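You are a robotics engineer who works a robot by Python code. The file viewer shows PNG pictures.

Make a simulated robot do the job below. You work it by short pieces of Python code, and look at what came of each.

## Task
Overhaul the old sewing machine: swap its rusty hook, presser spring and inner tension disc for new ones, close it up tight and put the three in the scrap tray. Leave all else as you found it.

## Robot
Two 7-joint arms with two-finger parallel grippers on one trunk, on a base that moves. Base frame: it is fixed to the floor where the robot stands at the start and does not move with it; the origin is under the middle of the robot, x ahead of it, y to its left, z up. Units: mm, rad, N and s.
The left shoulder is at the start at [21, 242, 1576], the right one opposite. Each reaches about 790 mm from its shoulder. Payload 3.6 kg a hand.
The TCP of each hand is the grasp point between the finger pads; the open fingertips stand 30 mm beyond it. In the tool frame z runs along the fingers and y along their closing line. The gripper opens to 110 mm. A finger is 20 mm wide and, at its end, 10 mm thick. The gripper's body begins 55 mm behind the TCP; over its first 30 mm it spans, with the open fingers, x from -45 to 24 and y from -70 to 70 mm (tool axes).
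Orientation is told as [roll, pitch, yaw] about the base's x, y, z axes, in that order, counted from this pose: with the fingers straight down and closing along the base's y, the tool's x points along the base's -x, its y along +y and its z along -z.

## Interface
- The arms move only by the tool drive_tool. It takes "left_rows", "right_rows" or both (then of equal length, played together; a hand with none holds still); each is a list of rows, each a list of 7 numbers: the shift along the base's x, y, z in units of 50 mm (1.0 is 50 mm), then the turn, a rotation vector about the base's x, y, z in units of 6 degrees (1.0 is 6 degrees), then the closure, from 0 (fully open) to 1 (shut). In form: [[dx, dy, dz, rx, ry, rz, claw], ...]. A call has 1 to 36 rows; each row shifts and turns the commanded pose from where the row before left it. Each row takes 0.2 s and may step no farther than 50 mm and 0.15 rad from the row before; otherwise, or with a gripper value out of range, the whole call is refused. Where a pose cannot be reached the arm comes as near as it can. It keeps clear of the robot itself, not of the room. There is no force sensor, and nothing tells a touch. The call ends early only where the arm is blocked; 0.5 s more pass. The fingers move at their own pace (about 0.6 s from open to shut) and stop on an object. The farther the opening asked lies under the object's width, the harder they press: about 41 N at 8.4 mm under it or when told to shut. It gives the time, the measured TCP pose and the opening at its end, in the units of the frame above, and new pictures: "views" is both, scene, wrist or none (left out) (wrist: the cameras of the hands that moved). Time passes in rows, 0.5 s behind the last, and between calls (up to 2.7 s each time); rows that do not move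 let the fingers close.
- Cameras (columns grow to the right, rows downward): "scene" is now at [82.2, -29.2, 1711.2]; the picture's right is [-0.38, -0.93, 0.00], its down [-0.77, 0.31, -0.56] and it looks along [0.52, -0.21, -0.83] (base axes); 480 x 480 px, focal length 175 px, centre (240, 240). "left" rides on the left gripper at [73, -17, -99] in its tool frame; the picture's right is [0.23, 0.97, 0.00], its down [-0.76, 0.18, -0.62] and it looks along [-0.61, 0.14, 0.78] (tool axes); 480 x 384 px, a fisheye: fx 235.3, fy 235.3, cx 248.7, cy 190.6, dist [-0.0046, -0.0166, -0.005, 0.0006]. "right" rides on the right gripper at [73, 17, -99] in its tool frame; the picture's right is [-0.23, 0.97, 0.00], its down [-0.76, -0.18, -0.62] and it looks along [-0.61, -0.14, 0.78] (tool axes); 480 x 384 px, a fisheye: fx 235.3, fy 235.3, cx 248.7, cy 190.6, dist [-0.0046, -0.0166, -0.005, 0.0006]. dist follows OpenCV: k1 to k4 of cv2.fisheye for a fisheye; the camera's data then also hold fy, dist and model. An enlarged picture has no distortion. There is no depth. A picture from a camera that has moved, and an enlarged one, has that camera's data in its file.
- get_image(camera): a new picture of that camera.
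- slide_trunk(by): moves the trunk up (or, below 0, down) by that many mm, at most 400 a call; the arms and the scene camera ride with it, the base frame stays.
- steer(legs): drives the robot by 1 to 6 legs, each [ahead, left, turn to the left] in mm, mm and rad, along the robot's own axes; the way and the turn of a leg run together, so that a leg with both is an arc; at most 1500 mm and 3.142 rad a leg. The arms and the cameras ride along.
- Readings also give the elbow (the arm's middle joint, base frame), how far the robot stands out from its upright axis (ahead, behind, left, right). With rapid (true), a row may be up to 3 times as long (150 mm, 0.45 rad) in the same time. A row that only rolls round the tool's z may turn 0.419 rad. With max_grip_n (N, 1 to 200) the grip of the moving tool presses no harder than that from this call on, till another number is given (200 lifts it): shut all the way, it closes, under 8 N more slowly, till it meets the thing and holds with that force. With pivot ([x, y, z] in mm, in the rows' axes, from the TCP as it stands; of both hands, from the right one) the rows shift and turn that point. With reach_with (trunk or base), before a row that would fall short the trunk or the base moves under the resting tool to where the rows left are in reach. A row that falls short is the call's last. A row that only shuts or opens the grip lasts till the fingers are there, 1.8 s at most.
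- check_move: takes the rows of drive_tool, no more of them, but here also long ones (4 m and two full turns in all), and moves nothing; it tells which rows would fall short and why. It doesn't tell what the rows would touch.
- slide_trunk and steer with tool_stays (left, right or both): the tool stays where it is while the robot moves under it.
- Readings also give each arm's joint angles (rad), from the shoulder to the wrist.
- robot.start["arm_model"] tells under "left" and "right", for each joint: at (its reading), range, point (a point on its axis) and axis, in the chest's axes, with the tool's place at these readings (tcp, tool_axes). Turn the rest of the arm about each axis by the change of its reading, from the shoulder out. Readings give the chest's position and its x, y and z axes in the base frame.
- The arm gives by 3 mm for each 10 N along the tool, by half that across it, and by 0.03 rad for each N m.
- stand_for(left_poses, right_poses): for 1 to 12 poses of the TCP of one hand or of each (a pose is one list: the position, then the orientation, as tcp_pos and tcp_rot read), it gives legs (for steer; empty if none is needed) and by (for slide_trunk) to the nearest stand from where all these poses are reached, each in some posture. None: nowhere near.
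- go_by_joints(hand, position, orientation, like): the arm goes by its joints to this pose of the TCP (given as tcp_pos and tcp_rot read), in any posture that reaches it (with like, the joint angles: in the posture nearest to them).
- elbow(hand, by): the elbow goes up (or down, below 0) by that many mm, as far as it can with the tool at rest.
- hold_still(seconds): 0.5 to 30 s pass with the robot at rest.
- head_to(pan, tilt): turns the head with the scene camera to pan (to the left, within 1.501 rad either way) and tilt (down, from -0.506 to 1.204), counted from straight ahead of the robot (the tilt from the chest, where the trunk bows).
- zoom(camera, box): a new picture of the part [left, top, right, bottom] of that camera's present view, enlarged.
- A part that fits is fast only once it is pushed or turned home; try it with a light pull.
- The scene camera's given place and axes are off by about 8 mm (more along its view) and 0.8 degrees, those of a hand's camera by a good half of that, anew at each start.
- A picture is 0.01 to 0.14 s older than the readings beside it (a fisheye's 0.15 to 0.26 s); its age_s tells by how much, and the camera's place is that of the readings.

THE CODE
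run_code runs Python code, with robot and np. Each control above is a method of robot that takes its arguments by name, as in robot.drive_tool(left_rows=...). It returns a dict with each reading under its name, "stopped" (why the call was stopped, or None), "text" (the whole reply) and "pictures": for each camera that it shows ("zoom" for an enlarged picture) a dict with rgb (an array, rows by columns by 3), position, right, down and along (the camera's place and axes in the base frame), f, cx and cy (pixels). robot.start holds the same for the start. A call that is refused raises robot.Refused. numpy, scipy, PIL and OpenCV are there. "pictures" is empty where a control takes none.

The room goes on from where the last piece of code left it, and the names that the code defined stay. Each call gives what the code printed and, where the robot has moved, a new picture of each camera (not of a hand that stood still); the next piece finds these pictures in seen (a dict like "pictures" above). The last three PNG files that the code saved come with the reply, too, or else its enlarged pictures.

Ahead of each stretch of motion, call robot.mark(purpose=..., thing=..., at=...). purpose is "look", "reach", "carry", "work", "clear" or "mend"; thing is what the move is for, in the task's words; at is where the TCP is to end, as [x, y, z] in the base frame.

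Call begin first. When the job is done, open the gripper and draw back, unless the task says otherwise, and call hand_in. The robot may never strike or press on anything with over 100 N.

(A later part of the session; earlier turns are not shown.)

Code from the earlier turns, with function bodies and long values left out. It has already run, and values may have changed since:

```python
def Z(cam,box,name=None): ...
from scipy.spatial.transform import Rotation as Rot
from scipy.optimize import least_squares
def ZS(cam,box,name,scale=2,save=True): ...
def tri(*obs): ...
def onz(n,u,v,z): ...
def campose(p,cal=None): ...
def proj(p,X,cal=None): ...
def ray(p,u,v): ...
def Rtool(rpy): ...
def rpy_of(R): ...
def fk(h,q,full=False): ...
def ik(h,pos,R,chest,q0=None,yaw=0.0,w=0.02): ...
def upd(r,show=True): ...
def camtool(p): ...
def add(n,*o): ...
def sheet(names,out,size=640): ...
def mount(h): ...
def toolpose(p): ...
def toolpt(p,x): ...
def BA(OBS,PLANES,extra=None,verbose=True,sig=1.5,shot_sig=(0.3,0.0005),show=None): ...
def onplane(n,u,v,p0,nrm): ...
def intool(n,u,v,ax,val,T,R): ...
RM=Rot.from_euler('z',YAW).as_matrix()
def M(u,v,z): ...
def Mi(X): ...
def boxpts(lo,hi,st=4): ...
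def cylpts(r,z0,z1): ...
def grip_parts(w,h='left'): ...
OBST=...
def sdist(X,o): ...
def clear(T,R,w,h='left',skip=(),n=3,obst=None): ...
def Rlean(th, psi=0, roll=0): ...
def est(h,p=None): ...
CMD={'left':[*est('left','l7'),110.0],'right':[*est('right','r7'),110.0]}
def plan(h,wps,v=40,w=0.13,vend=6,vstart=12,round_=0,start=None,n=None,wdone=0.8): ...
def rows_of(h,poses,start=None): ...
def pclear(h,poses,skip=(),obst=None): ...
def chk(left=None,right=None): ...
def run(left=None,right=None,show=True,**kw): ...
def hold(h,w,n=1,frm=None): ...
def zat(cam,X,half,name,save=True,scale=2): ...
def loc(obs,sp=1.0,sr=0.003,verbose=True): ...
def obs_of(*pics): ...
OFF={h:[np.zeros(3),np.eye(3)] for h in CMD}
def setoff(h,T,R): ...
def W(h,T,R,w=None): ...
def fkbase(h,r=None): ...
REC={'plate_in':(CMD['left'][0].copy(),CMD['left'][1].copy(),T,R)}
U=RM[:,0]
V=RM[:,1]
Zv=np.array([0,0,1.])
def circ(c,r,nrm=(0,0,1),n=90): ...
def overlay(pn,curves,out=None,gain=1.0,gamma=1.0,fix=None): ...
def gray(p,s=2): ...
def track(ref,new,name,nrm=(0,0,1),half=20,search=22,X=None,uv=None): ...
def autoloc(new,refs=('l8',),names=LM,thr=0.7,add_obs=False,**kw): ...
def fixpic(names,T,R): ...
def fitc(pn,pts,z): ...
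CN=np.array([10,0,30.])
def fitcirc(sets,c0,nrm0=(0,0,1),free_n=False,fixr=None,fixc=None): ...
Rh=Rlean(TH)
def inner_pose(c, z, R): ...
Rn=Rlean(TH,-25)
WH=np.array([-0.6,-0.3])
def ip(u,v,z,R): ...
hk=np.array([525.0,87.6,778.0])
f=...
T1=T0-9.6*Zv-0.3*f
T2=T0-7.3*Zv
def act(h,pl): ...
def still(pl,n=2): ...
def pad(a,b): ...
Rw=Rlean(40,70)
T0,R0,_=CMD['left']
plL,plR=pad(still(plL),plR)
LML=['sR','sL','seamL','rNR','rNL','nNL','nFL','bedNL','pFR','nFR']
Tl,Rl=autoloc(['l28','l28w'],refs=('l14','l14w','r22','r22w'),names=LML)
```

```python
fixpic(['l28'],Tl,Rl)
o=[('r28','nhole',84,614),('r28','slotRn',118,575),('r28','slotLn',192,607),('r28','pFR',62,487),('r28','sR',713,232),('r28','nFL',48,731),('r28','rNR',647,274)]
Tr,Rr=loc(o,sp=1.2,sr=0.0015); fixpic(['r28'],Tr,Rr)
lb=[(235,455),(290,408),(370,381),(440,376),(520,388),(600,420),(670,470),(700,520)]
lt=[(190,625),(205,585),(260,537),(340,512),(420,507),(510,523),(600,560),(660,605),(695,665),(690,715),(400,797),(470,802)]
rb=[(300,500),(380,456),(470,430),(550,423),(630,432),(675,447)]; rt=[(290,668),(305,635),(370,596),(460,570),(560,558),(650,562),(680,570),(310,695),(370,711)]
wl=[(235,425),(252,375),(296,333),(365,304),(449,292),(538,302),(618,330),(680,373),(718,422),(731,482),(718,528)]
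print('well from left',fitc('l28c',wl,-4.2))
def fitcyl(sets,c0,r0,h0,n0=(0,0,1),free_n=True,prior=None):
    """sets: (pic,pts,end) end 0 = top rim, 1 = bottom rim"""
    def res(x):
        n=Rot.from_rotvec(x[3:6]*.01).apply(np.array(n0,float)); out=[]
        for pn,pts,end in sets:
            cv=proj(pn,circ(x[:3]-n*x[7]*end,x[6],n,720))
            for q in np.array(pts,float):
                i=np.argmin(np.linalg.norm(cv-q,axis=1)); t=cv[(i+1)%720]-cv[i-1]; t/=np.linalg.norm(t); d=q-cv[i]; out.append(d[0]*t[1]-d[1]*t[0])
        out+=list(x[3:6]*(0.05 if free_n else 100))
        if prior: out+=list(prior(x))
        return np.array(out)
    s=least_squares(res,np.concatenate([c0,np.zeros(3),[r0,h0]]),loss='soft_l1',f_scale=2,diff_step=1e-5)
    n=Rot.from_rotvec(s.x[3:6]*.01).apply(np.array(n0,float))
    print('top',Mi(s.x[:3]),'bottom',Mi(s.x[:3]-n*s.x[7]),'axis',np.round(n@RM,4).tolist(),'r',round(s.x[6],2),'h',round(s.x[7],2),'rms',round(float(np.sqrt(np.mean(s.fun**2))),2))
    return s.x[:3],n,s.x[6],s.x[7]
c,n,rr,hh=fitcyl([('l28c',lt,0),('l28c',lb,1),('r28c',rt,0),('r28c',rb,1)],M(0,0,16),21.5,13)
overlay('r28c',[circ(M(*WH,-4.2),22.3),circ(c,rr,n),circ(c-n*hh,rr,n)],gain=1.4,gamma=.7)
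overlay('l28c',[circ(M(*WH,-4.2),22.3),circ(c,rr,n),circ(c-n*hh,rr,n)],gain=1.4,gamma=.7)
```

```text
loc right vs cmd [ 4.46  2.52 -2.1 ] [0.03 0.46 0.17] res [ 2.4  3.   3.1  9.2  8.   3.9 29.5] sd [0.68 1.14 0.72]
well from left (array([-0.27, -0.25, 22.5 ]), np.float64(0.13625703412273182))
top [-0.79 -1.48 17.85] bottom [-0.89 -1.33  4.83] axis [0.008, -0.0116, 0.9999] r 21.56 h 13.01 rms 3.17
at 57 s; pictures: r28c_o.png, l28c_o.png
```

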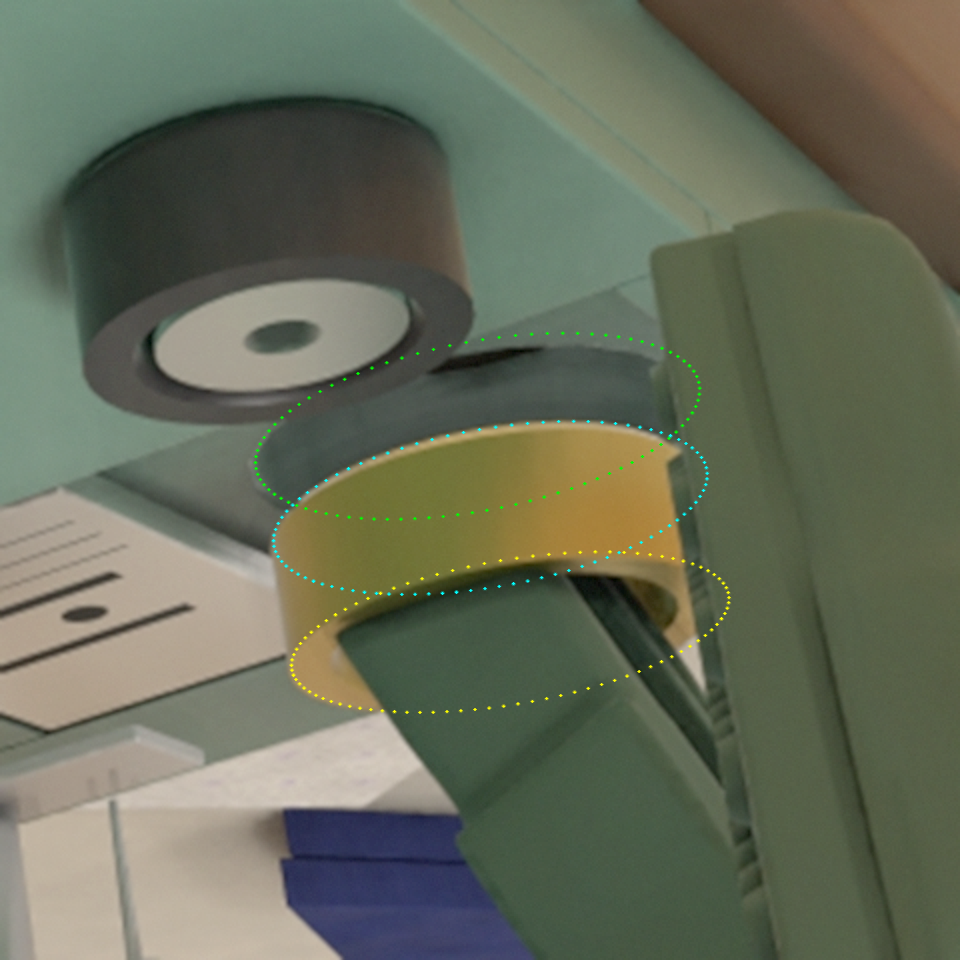

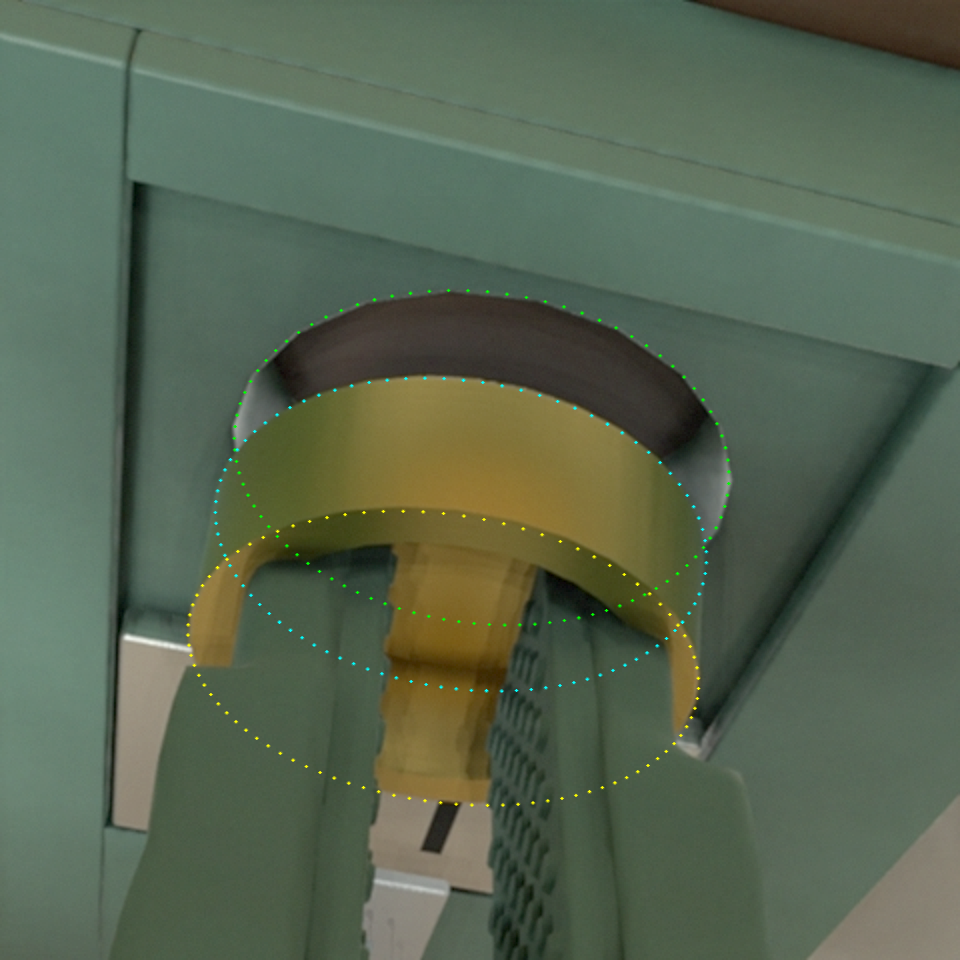

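```python
T0,R0,_=CMD['left']; T1=T0+0.7*U+1.1*V-8.0*Zv
pl=still(plan('left',[(T1,R0,16)],v=4,vend=2,vstart=4))
r=run(left=pl)
zat('left',M(0,0,-2),40,'l29'); zat('left',M(8,0,0),62,'l29w',save=False); zat('right',M(0,0,0),45,'r29')
Tl2,Rl2=autoloc(['l29','l29w'],refs=('l28','l14','l14w','r22w'),names=LML); fixpic(['l29'],Tl2,Rl2)
cH=Rl.T@(c-Tl); nH=Rl.T@n
c2=Tl2+Rl2@cH; n2=Rl2@nH; print('top',Mi(c2),'bottom',Mi(c2-n2*hh))
overlay('l29c',[circ(M(-0.27,-0.25,-4.2),22.5),circ(c2,rr,n2),circ(c2-n2*hh,rr,n2)],gain=1.4,gamma=.7)
```

```text
left t 57.6 err [ 1.85  1.25 -0.08] rot [ 0.14 -0.09 -0.1 ] w 11.3 q [ 0.51  0.23 -0.98  1.47  0.6  -1.51  1.34] elb [ 478.5  175.1 1053.3]
[('l29', 'sR', 119, 95), ('l29', 'rNR', 125, 207), ('l29', 'pFR', 132, 642), ('l29w', 'sR', 272, 219), ('l29w', 'sL', 829, 348), ('l29w', 'seamL', 830, 325), ('l29w', 'rNR', 274, 289), ('l29w', 'rNL', 793, 404), ('l29w', 'pFR', 280, 559)]
loc left vs cmd [ 0.21 -1.   -0.88] [ 0.06 -0.18 -0.23] res [2.2 2.2 2.4 1.2 1.9 1.1 0.6 1.5 1.2] sd [0.18 0.08 0.18]
top [-0.21 -0.17 10.39] bottom [-0.3  -0.01 -2.62]
at 58 s; pictures: scene, left, l29.png, r29.png, l29c_o.png
```

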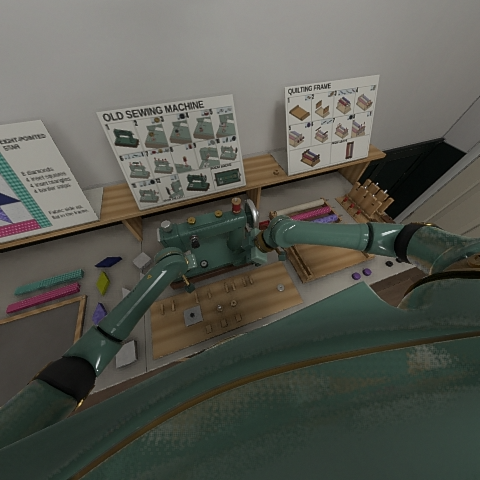

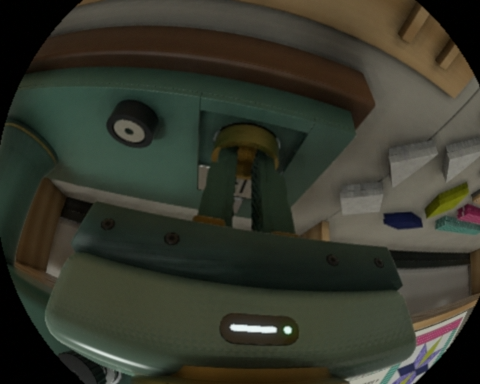

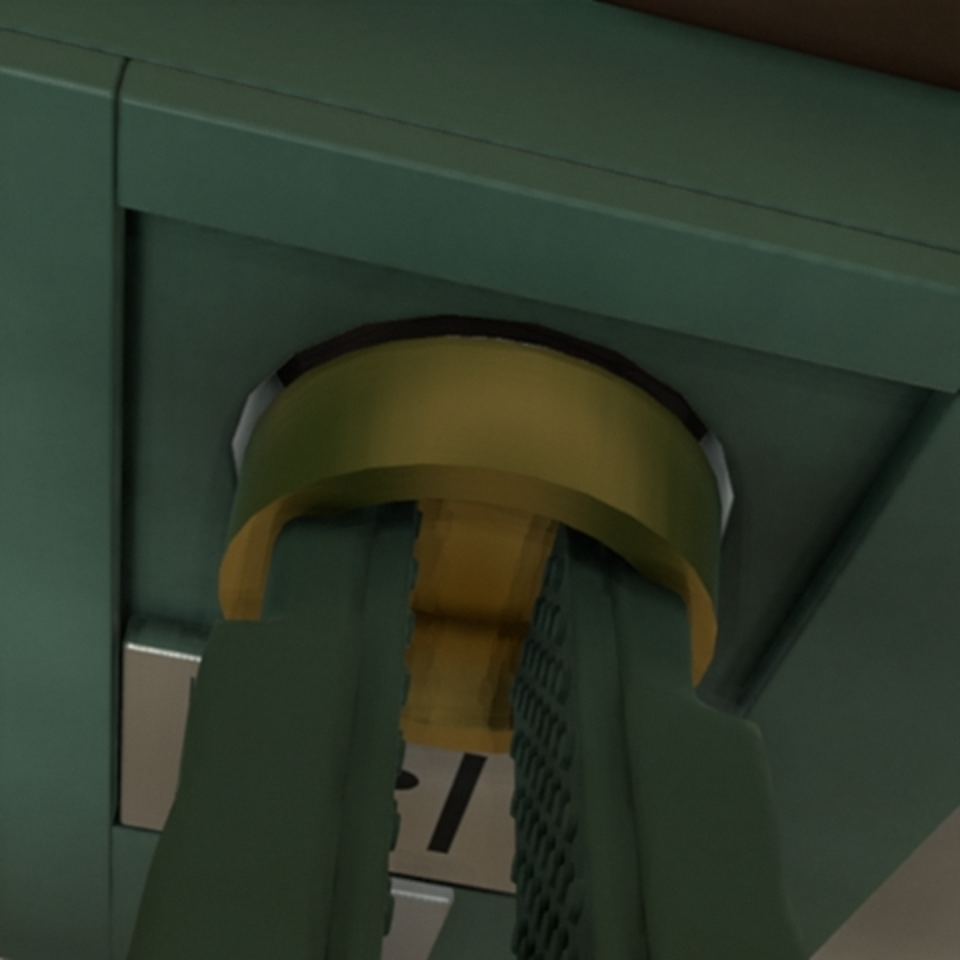

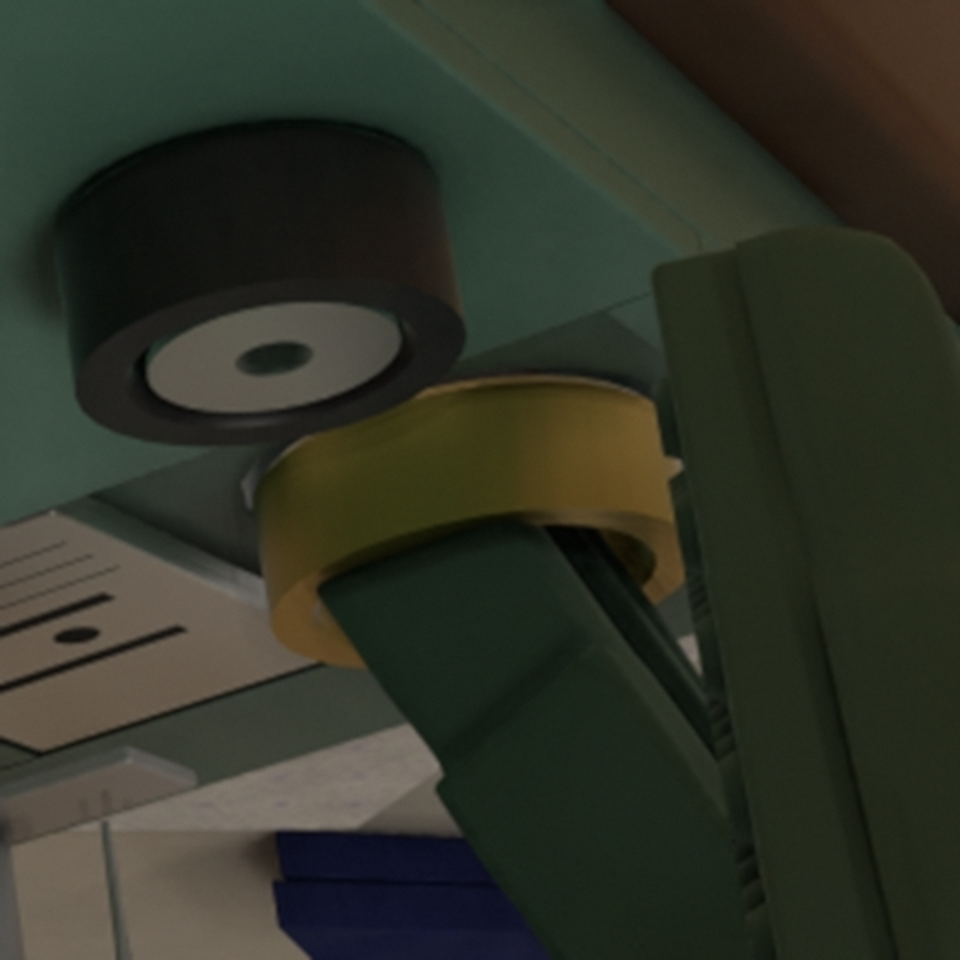

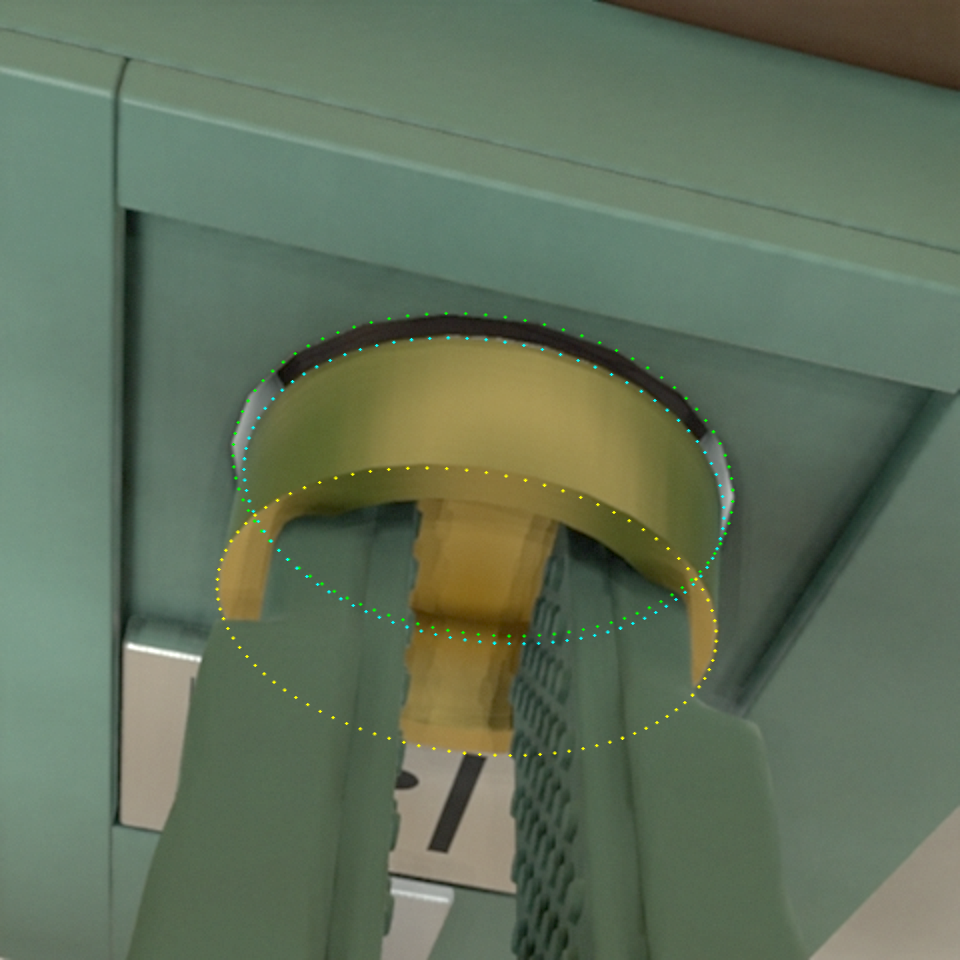

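```python
T0,R0,_=CMD['left']; T1=T0+0.1*U-0.2*V-5*Zv; T2=T1-15.2*Zv
pl=plan('left',[(T1,R0,16)],v=2.5,vend=4,vstart=3); pl+=plan('left',[(T2,R0,16)],v=4.5,vend=2,vstart=6,start=pl[-1])
r=run(left=still(pl))
zat('left',M(0,0,-2),40,'l30'); zat('left',M(8,0,0),62,'l30w',save=False); zat('right',M(0,0,0),45,'r30')
Tl2,Rl2=autoloc(['l30','l30w'],refs=('l14','l14w','r22w'),names=LML); fixpic(['l30'],Tl2,Rl2)
c2=Tl2+Rl2@cH; n2=Rl2@nH; print('top',Mi(c2),'bottom',Mi(c2-n2*hh))
overlay('l30c',[circ(M(-0.27,-0.25,-4.2),22.5),circ(M(-0.27,-0.25,-6.8),21.5),circ(M(-0.27,-0.25,-6.8),17.3)],gain=1.4,gamma=.7)
```

```text
left t 59.5 err [ 1.96 -0.34  4.22] rot [ 0.14 -0.09 -0.1 ] w 11.3 q [ 0.5   0.22 -1.    1.41  0.56 -1.44  1.32] elb [ 477.9  170.6 1053. ]
[('l30', 'sR', 118, 122), ('l30', 'rNR', 127, 225), ('l30', 'pFR', 150, 604), ('l30w', 'sR', 272, 222), ('l30w', 'sL', 847, 344), ('l30w', 'seamL', 848, 322), ('l30w', 'rNR', 277, 288), ('l30w', 'rNL', 808, 398), ('l30w', 'pFR', 291, 524)]
loc left vs cmd [ 0.15 -0.95  2.74] [ 0.08 -0.14 -0.28] res [2.4 0.6 3.1 1.5 1.9 1.7 1.3 1.6 1.4] sd [0.17 0.06 0.15]
top [-0.19 -0.33 -6.2 ] bottom [ -0.28  -0.16 -19.21]
at 60 s; pictures: scene, left, l30.png, r30.png, l30c_o.png
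```

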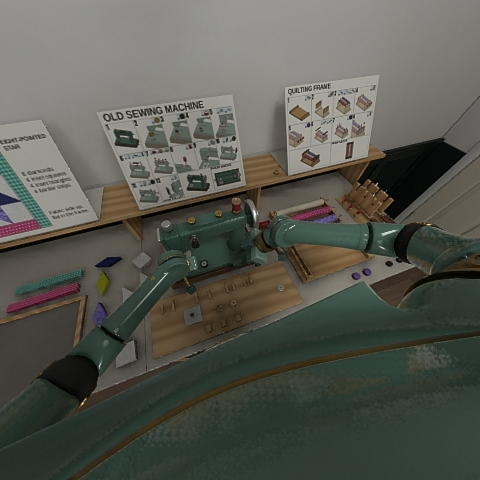

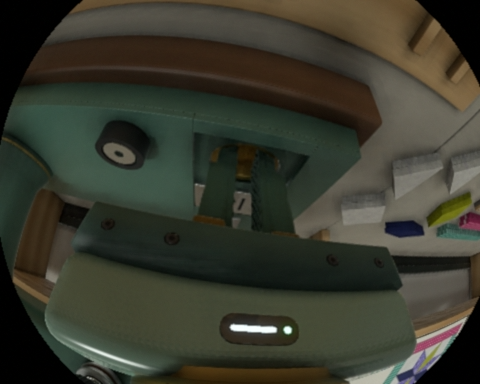

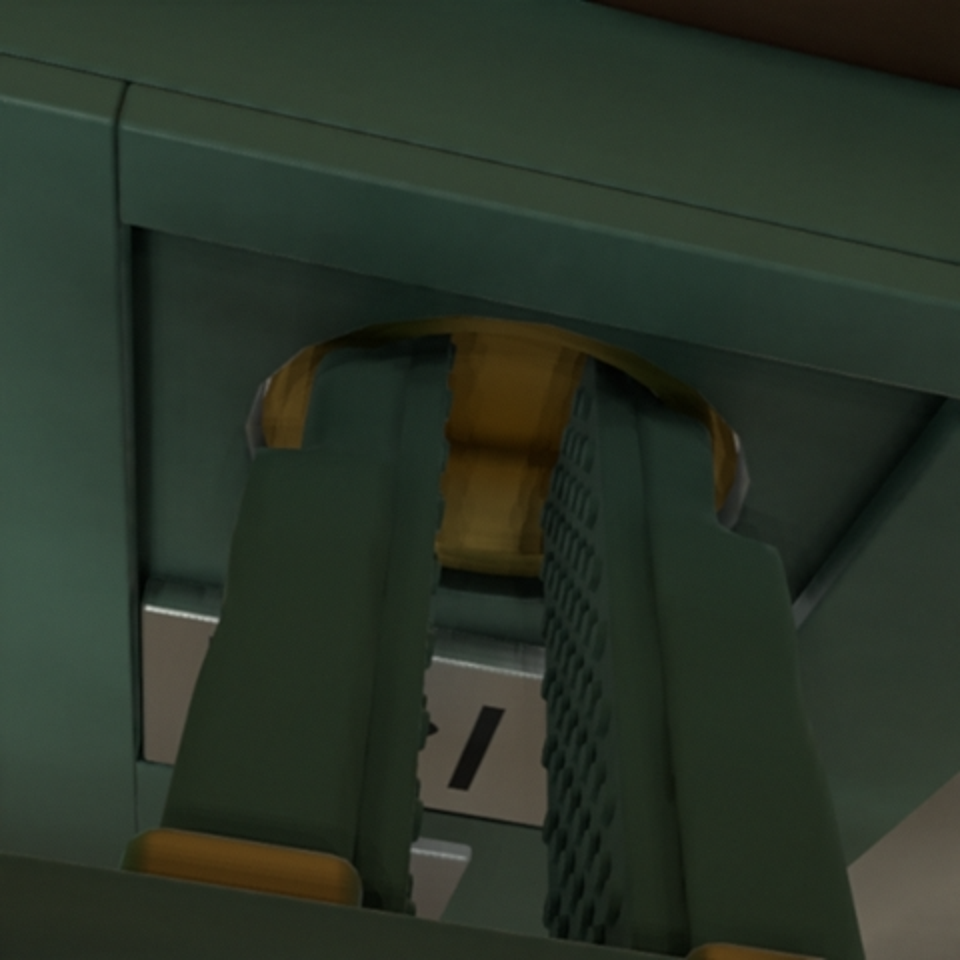

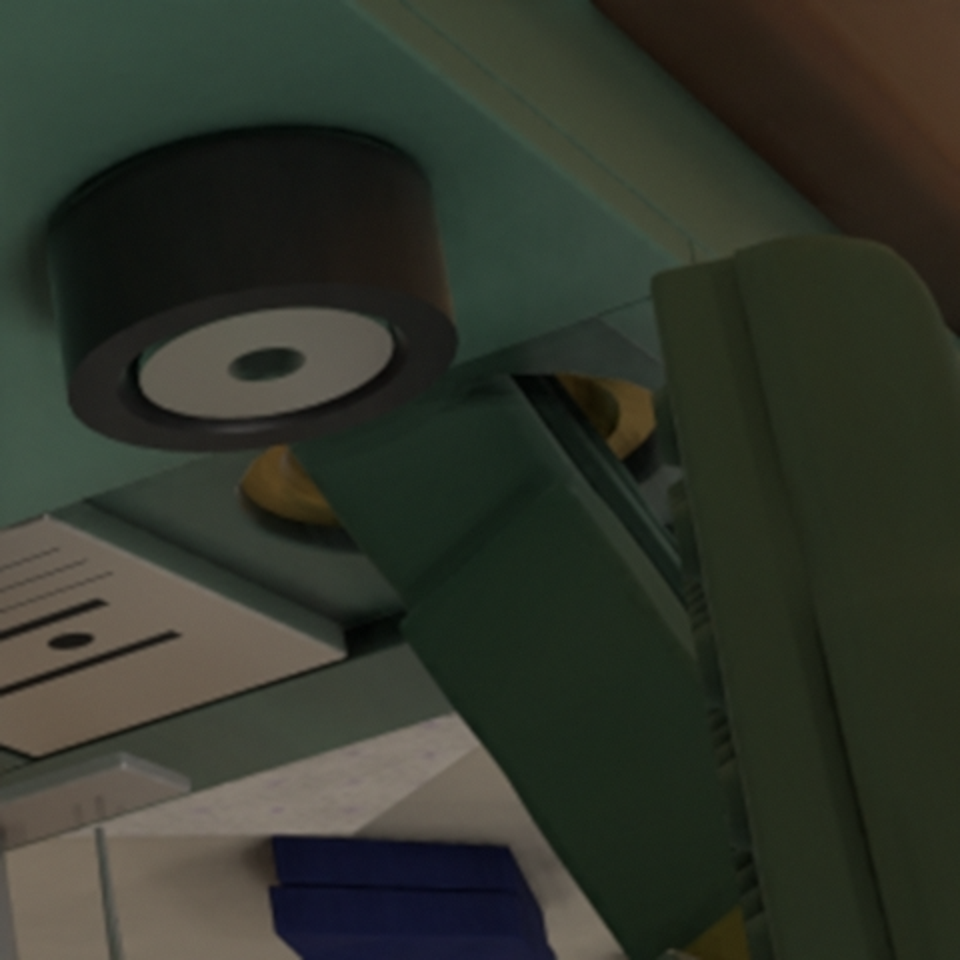

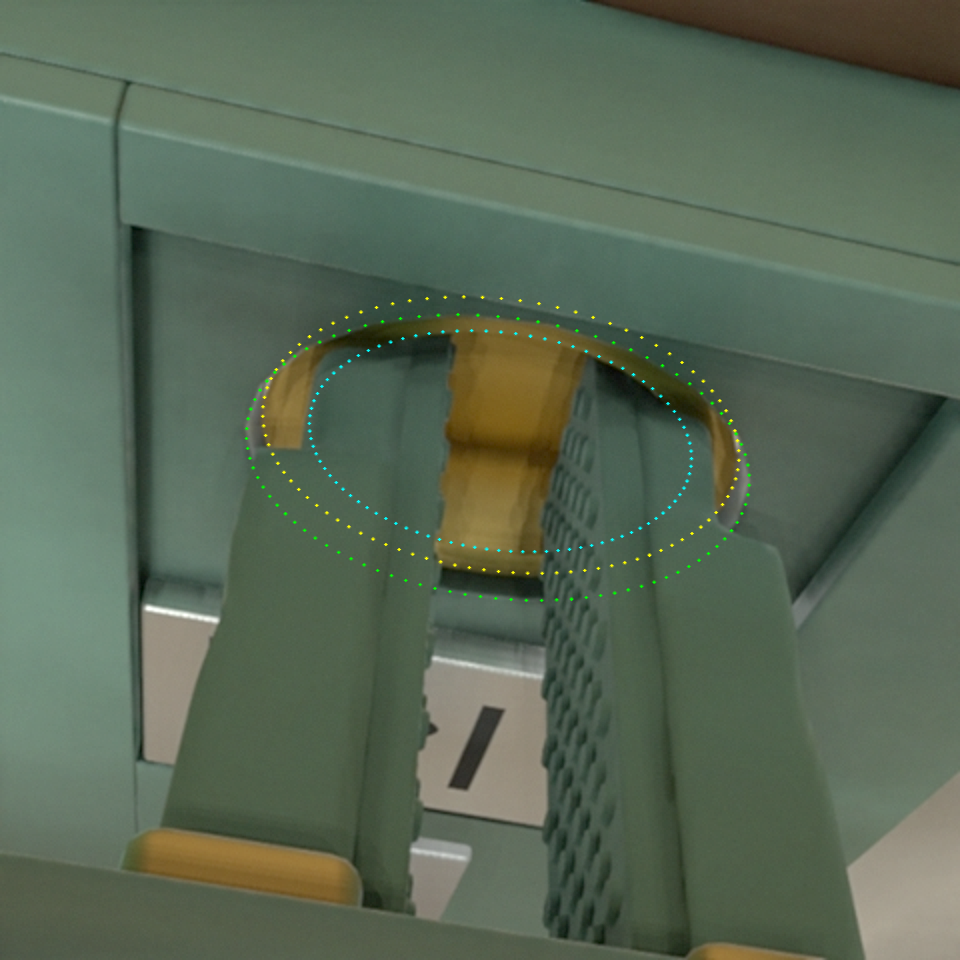

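```python
T0,R0,_=CMD['left']
robot.mark(purpose='work',thing='new hook',at=(T0+5.6*Zv).tolist())
r=run(left=still(plan('left',[(T0+5.6*Zv,R0,16)],v=3,vend=2,vstart=3)))
zat('left',M(0,0,-2),40,'l31',save=False); zat('left',M(8,0,0),62,'l31w',save=False); zat('right',M(0,0,0),45,'r31')
Tl2,Rl2=autoloc(['l31','l31w'],refs=('l14','l14w','r22w'),names=LML)
c2=Tl2+Rl2@cH; print('top',Mi(c2))
```

```text
left t 60.6 err [ 0.36  0.66 -0.08] rot [ 0.1   0.02 -0.24] w 11.3 q [ 0.5   0.22 -0.99  1.41  0.57 -1.44  1.32] elb [ 476.9  173.3 1055.2]
[('l31', 'sR', 100, 106), ('l31', 'rNR', 109, 212), ('l31', 'pFR', 134, 604), ('l31w', 'sR', 262, 213), ('l31w', 'sL', 841, 337), ('l31w', 'seamL', 842, 316), ('l31w', 'rNR', 267, 280), ('l31w', 'rNL', 801, 392), ('l31w', 'pFR', 282, 524)]
loc left vs cmd [ 0.61 -0.28 -1.59] [ 0.13 -0.03 -0.28] res [2.3 0.9 2.  1.5 1.8 1.9 1.2 1.4 1.3] sd [0.16 0.06 0.14]
top [ 0.19  0.38 -4.94]
at 61 s; pictures: scene, r31.png
```

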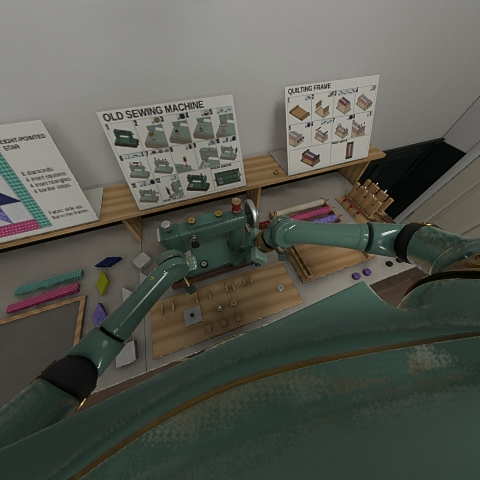

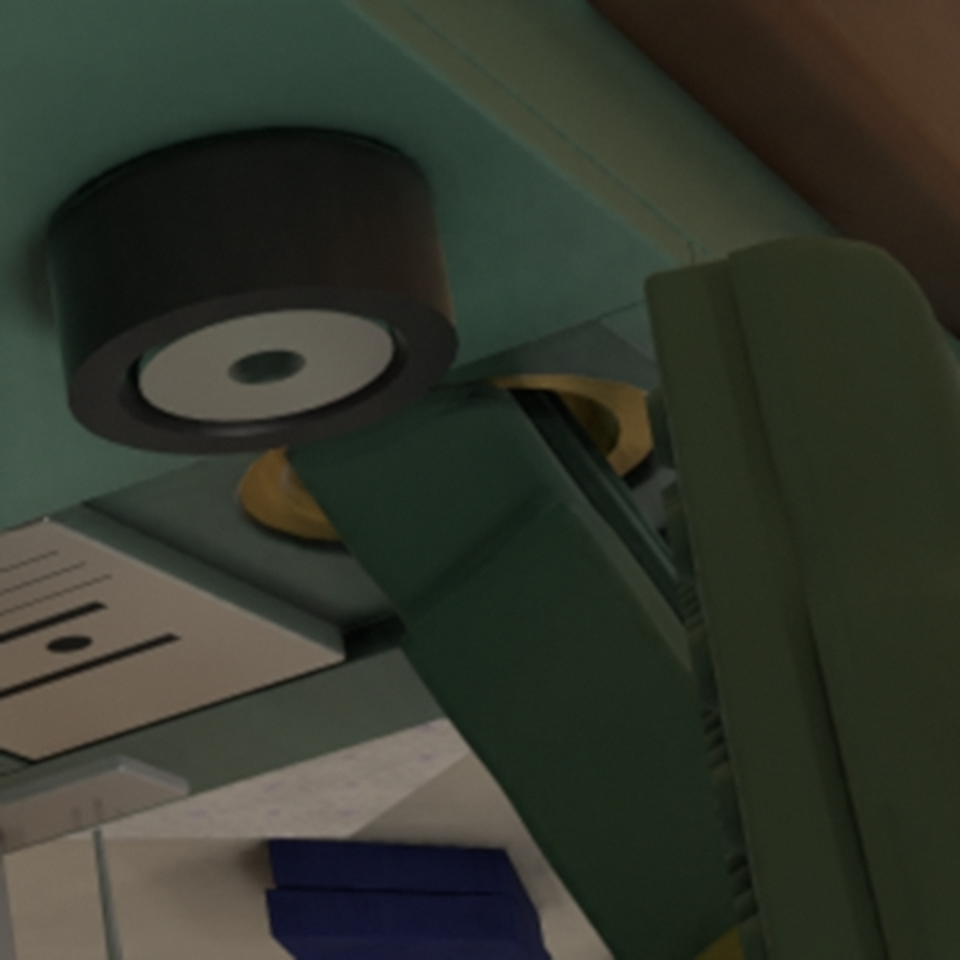

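```python
T0,R0,_=CMD['left']; Tup=T0+15.5*Zv; Tdn=T0-5.6*Zv-2.0*Zv
robot.mark(purpose='work',thing='new hook',at=Tdn.tolist())
pl=plan('left',[(Tup,R0,16)],v=6,vend=3,vstart=4); pl+=plan('left',[(Tup-5*Zv,R0,16)],v=2.5,vend=4,vstart=3,start=pl[-1]); pl+=plan('left',[(Tdn,R0,16)],v=5,vend=2,vstart=6,start=pl[-1])
r=run(left=still(pl))
zat('left',M(0,0,-2),40,'l32'); zat('left',M(8,0,0),62,'l32w',save=False); zat('right',M(0,0,0),45,'r32')
Tl2,Rl2=autoloc(['l32','l32w'],refs=('l14','l14w','r22w'),names=LML)
c2=Tl2+Rl2@cH; print('top',Mi(c2))
```

```text
left t 63.1 err [ 1.36 -2.34  6.02] rot [-0.01 -0.03 -0.23] w 11.4 q [ 0.5   0.21 -0.99  1.4   0.56 -1.43  1.31] elb [ 478.6  171.8 1051.5]
[('l32', 'sR', 129, 117), ('l32', 'rNR', 140, 220), ('l32', 'pFR', 159, 603), ('l32w', 'sR', 280, 219), ('l32w', 'sL', 859, 342), ('l32w', 'seamL', 860, 321), ('l32w', 'rNR', 285, 285), ('l32w', 'rNL', 819, 397), ('l32w', 'pFR', 298, 524)]
loc left vs cmd [ 0.4  -1.24  4.8 ] [-0.05 -0.18 -0.28] res [3.3 2.4 1.8 1.7 2.6 1.4 1.3 1.2 0.8] sd [0.17 0.06 0.15]
top [ 0.09 -0.64 -6.12]
at 63 s; pictures: scene, l32.png, r32.png
```

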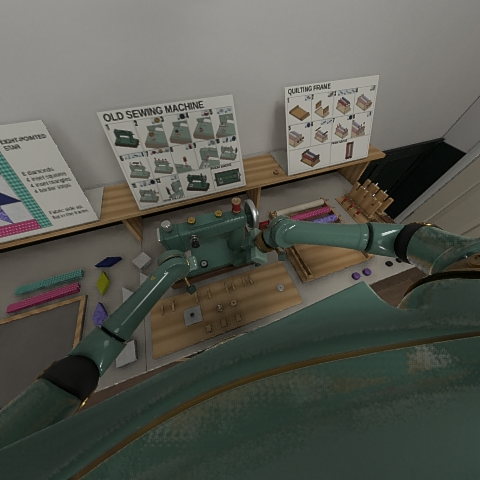

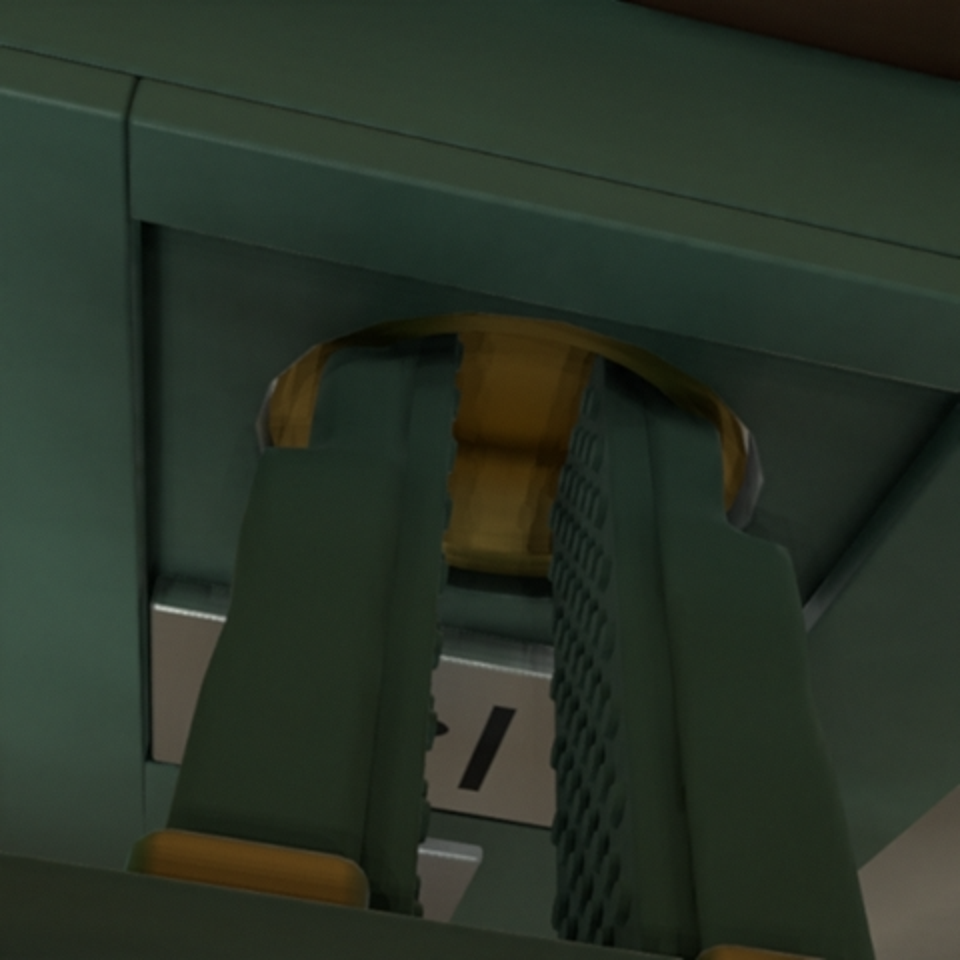

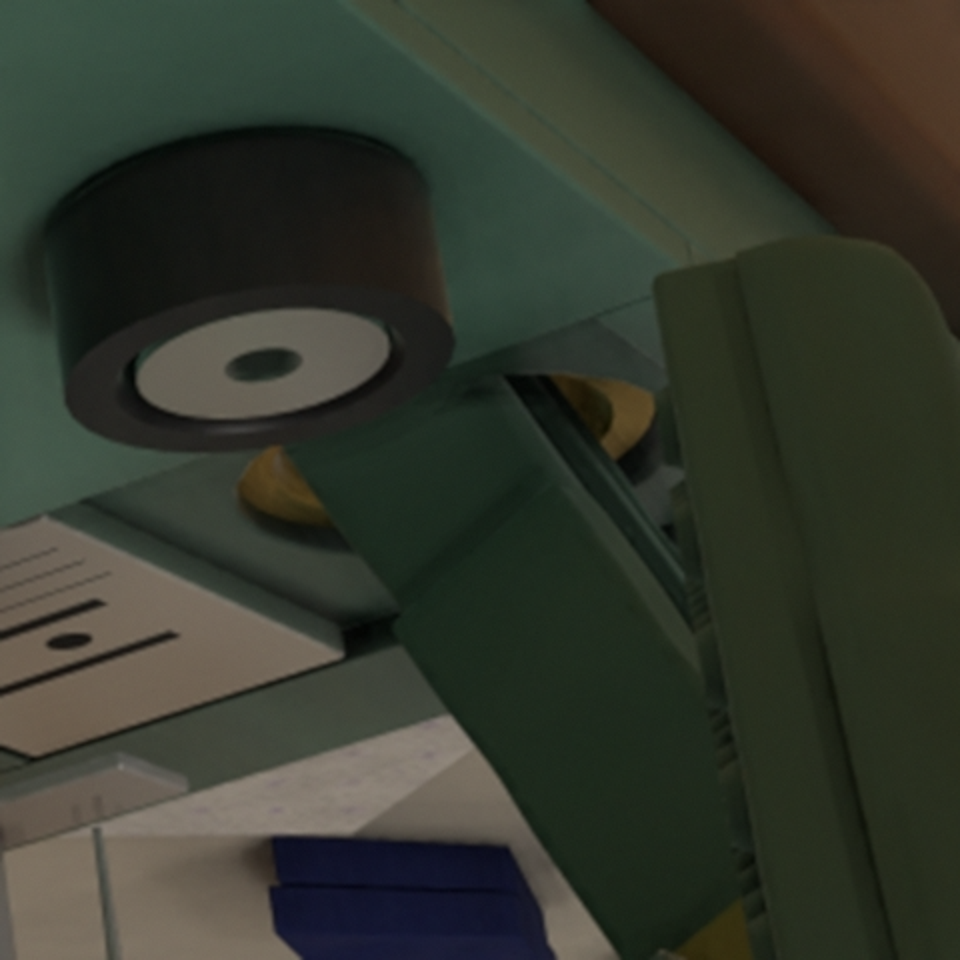

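```python
T0,R0,_=CMD['left']
robot.mark(purpose='clear',thing='new hook',at=(T0+30*Zv).tolist())
pl=[(T0+4.5*Zv,R0,16),(T0+4.6*Zv,R0,3),(T0+4.7*Zv,R0,3)]
pl+=plan('left',[(T0+30*Zv-2*U,R0,3)],v=12,vend=14,vstart=5,start=pl[-1])
run(left=pl,show=False)
Tc,Rc=REC['case_park']
robot.mark(purpose='reach',thing='bobbin case',at=Tc.tolist())
Rm_=Rlean(36,-15)
pl=plan('left',[(M(-22,-25,27)-Rm_@CN,Rm_,36),(Tc+13*Zv-4*U,Rc,42),(Tc-0.4*Zv,Rc,42)],round_=6,v=30,vstart=14,vend=3)
pl=still(pl)
c=pclear('left',act('left',pl),skip=(('tips','case'),)); print(len(pl),c,pclear('left',act('left',pl)),chk(left=pl))
if c[0]>4:
    r=run(left=pl)
    zat('left',M(-17,-73,8),40,'l33'); zat('left',M(0,0,-5),48,'l33h'); zat('right',M(0,0,0),45,'r33')
```

```text
12 (9.9, 'tips', 'bed', 0) (4.8, 'tips', 'case', 9) every row is in reach
left t 67.4 err [ 1.49  0.12 -0.3 ] rot [ 0.08  0.15 -0.25] w 42.0 q [ 0.67  0.4  -1.33  1.51  0.62 -0.76  0.62] elb [ 505.5  222.4 1085.6]
at 67 s; pictures: scene, left, l33.png, l33h.png, r33.png
```

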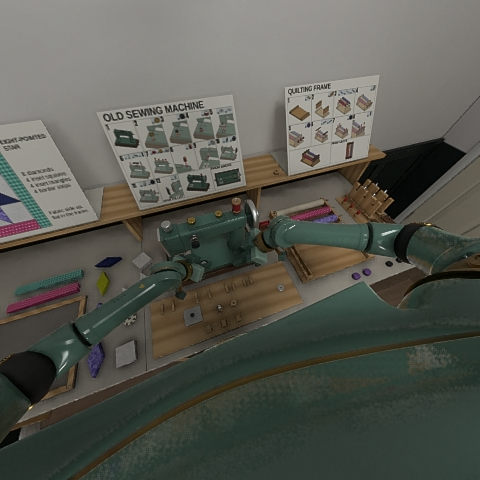

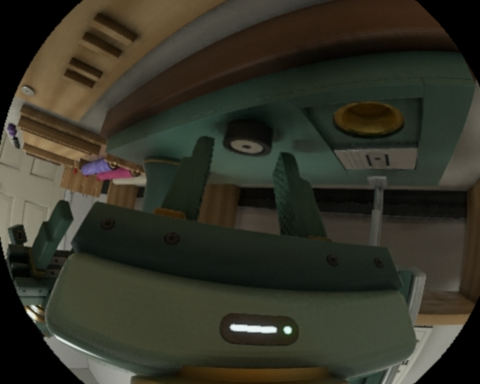

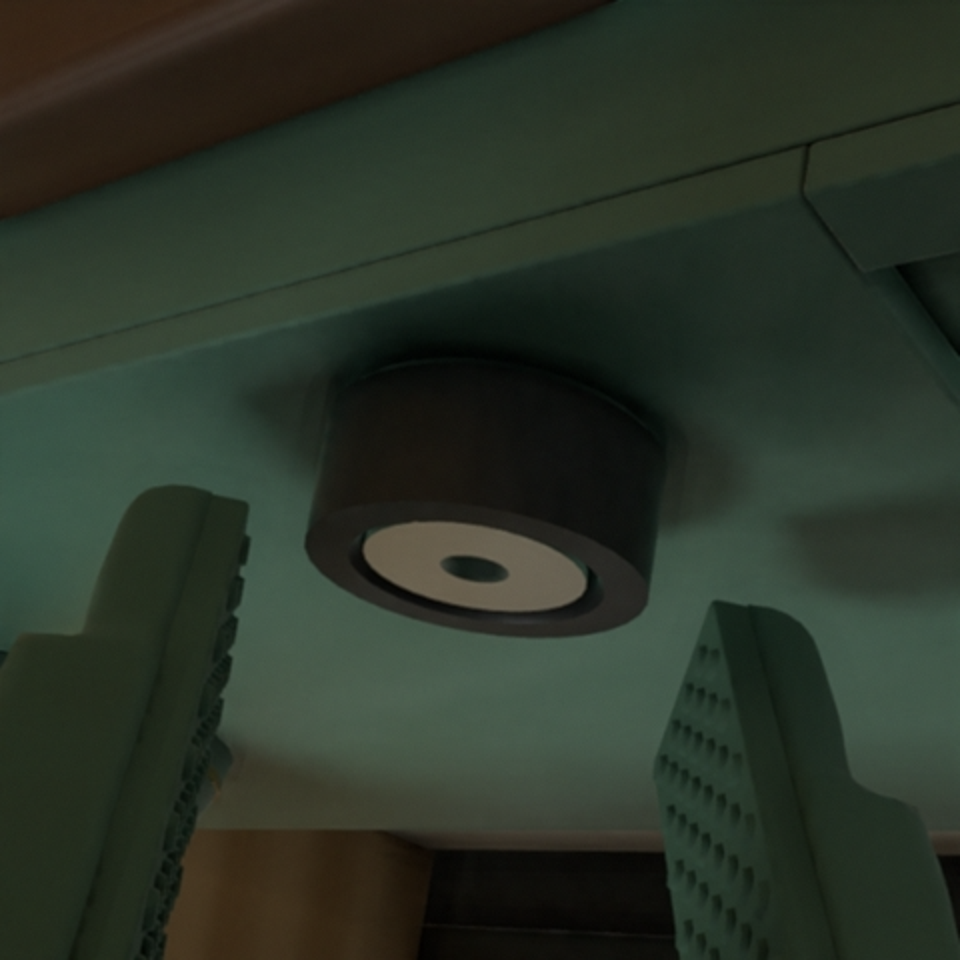

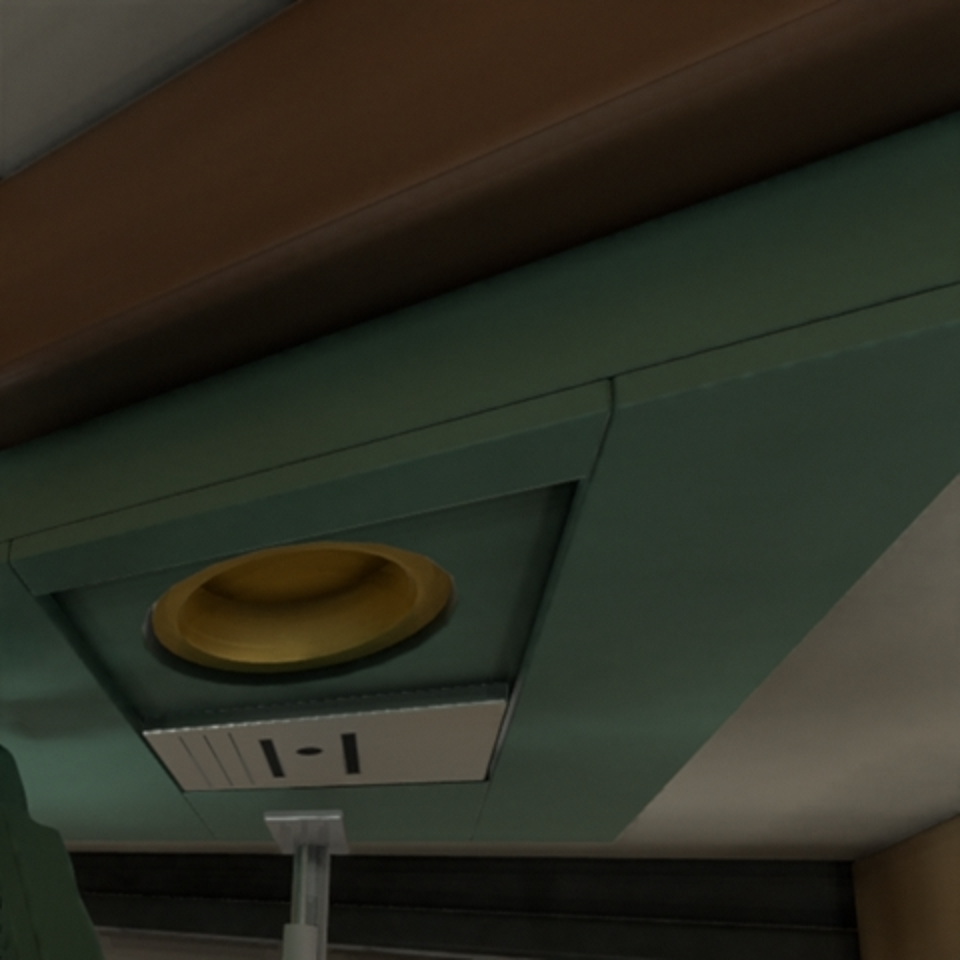

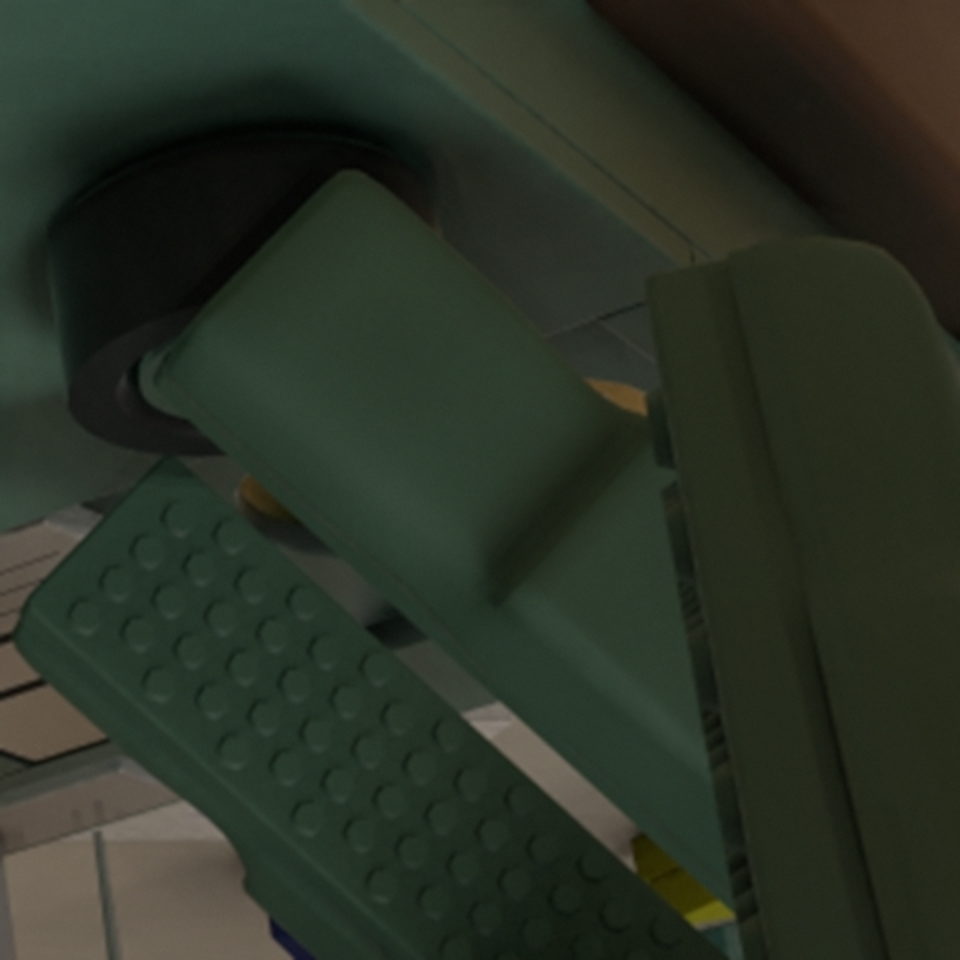

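```python
T0,R0,_=CMD['left']; T1=T0-0.7*Zv
r=run(left=[(T1,R0,42),(T1,R0,28.3)]); 
o=[('l33h','sL',611,414),('l33h','seamL',612,378),('l33h','rNL',589,477),('l33h','rNR',36,596),('l33h','sR',9,561),('l33h','nhole',309,751),('l33h','nFL',487,780),('l33h','nNL',505,700),('l33h','pFR',143,731),('l33h','nFR',184,791)]
T,R=loc(o,sp=2,sr=0.0015); fixpic(['l33h'],T,R)
pts=[(152,620),(165,645),(215,666),(280,673),(350,661),(410,635),(448,600),(453,580)]
print('new hook',[(z,*fitc('l33hc',pts,z)) for z in (-6,-6.5,-7)])
wl=[(145,632),(165,662),(220,682),(285,686),(360,672),(425,640),(455,595),(440,565),(380,545),(310,543),(240,556),(180,582)]
print('well',[(z,*fitc('l33hc',wl,z)) for z in (-3.5,-4.2)])
o=[('l20h','sL',583,426),('l20h','seamL',582,392),('l20h','rNL',562,493),('l20h','rNR',32,621),('l20h','sR',6,586),('l20h','nhole',294,782),('l20h','nFL',469,811),('l20h','nNL',485,725),('l20h','pFR',133,762),('l20h','nFR',173,827)]
T,R=loc(o,sp=2,sr=0.0015,verbose=False); fixpic(['l20h'],T,R)
print('old hook',[(z,*fitc('l20hc',[(138,650),(150,678),(200,697),(260,701),(330,688),(390,660),(424,622),(428,600)],z)) for z in (-6,-6.5,-7)])
```

```text
left t 68.1 err [1.49 0.62 0.  ] rot [ 0.02  0.21 -0.33] w 29.5 q [ 0.66  0.4  -1.33  1.52  0.62 -0.76  0.62] elb [ 504.1  221.8 1084. ]
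loc left vs cmd [ 1.48 -0.78 -0.63] [-0.04  0.06 -0.11] res [4.5 0.2 2.8 0.6 0.9 0.4 2.  1.9 1.  0.7] sd [0.23 0.08 0.19]
new hook [(-6, array([-1.27,  0.55, 21.23]), np.float64(0.6085277372936417)), (-6.5, array([-0.42,  0.45, 21.37]), np.float64(0.6127180339209417)), (-7, array([ 0.43,  0.35, 21.52]), np.float64(0.616908377589418))]
well [(-3.5, array([-1.6 ,  0.19, 22.06]), np.float64(0.5452174021303762)), (-4.2, array([-0.37,  0.03, 22.28]), np.float64(0.5506609862128968))]
old hook [(-6, array([-1.91, -0.35, 21.45]), np.float64(0.4030276683268923)), (-6.5, array([-1.13, -0.45, 21.58]), np.float64(0.4055354140898082)), (-7, array([-0.35, -0.54, 21.71]), np.float64(0.4080431778311997))]
at 68 s; pictures: scene, left
```

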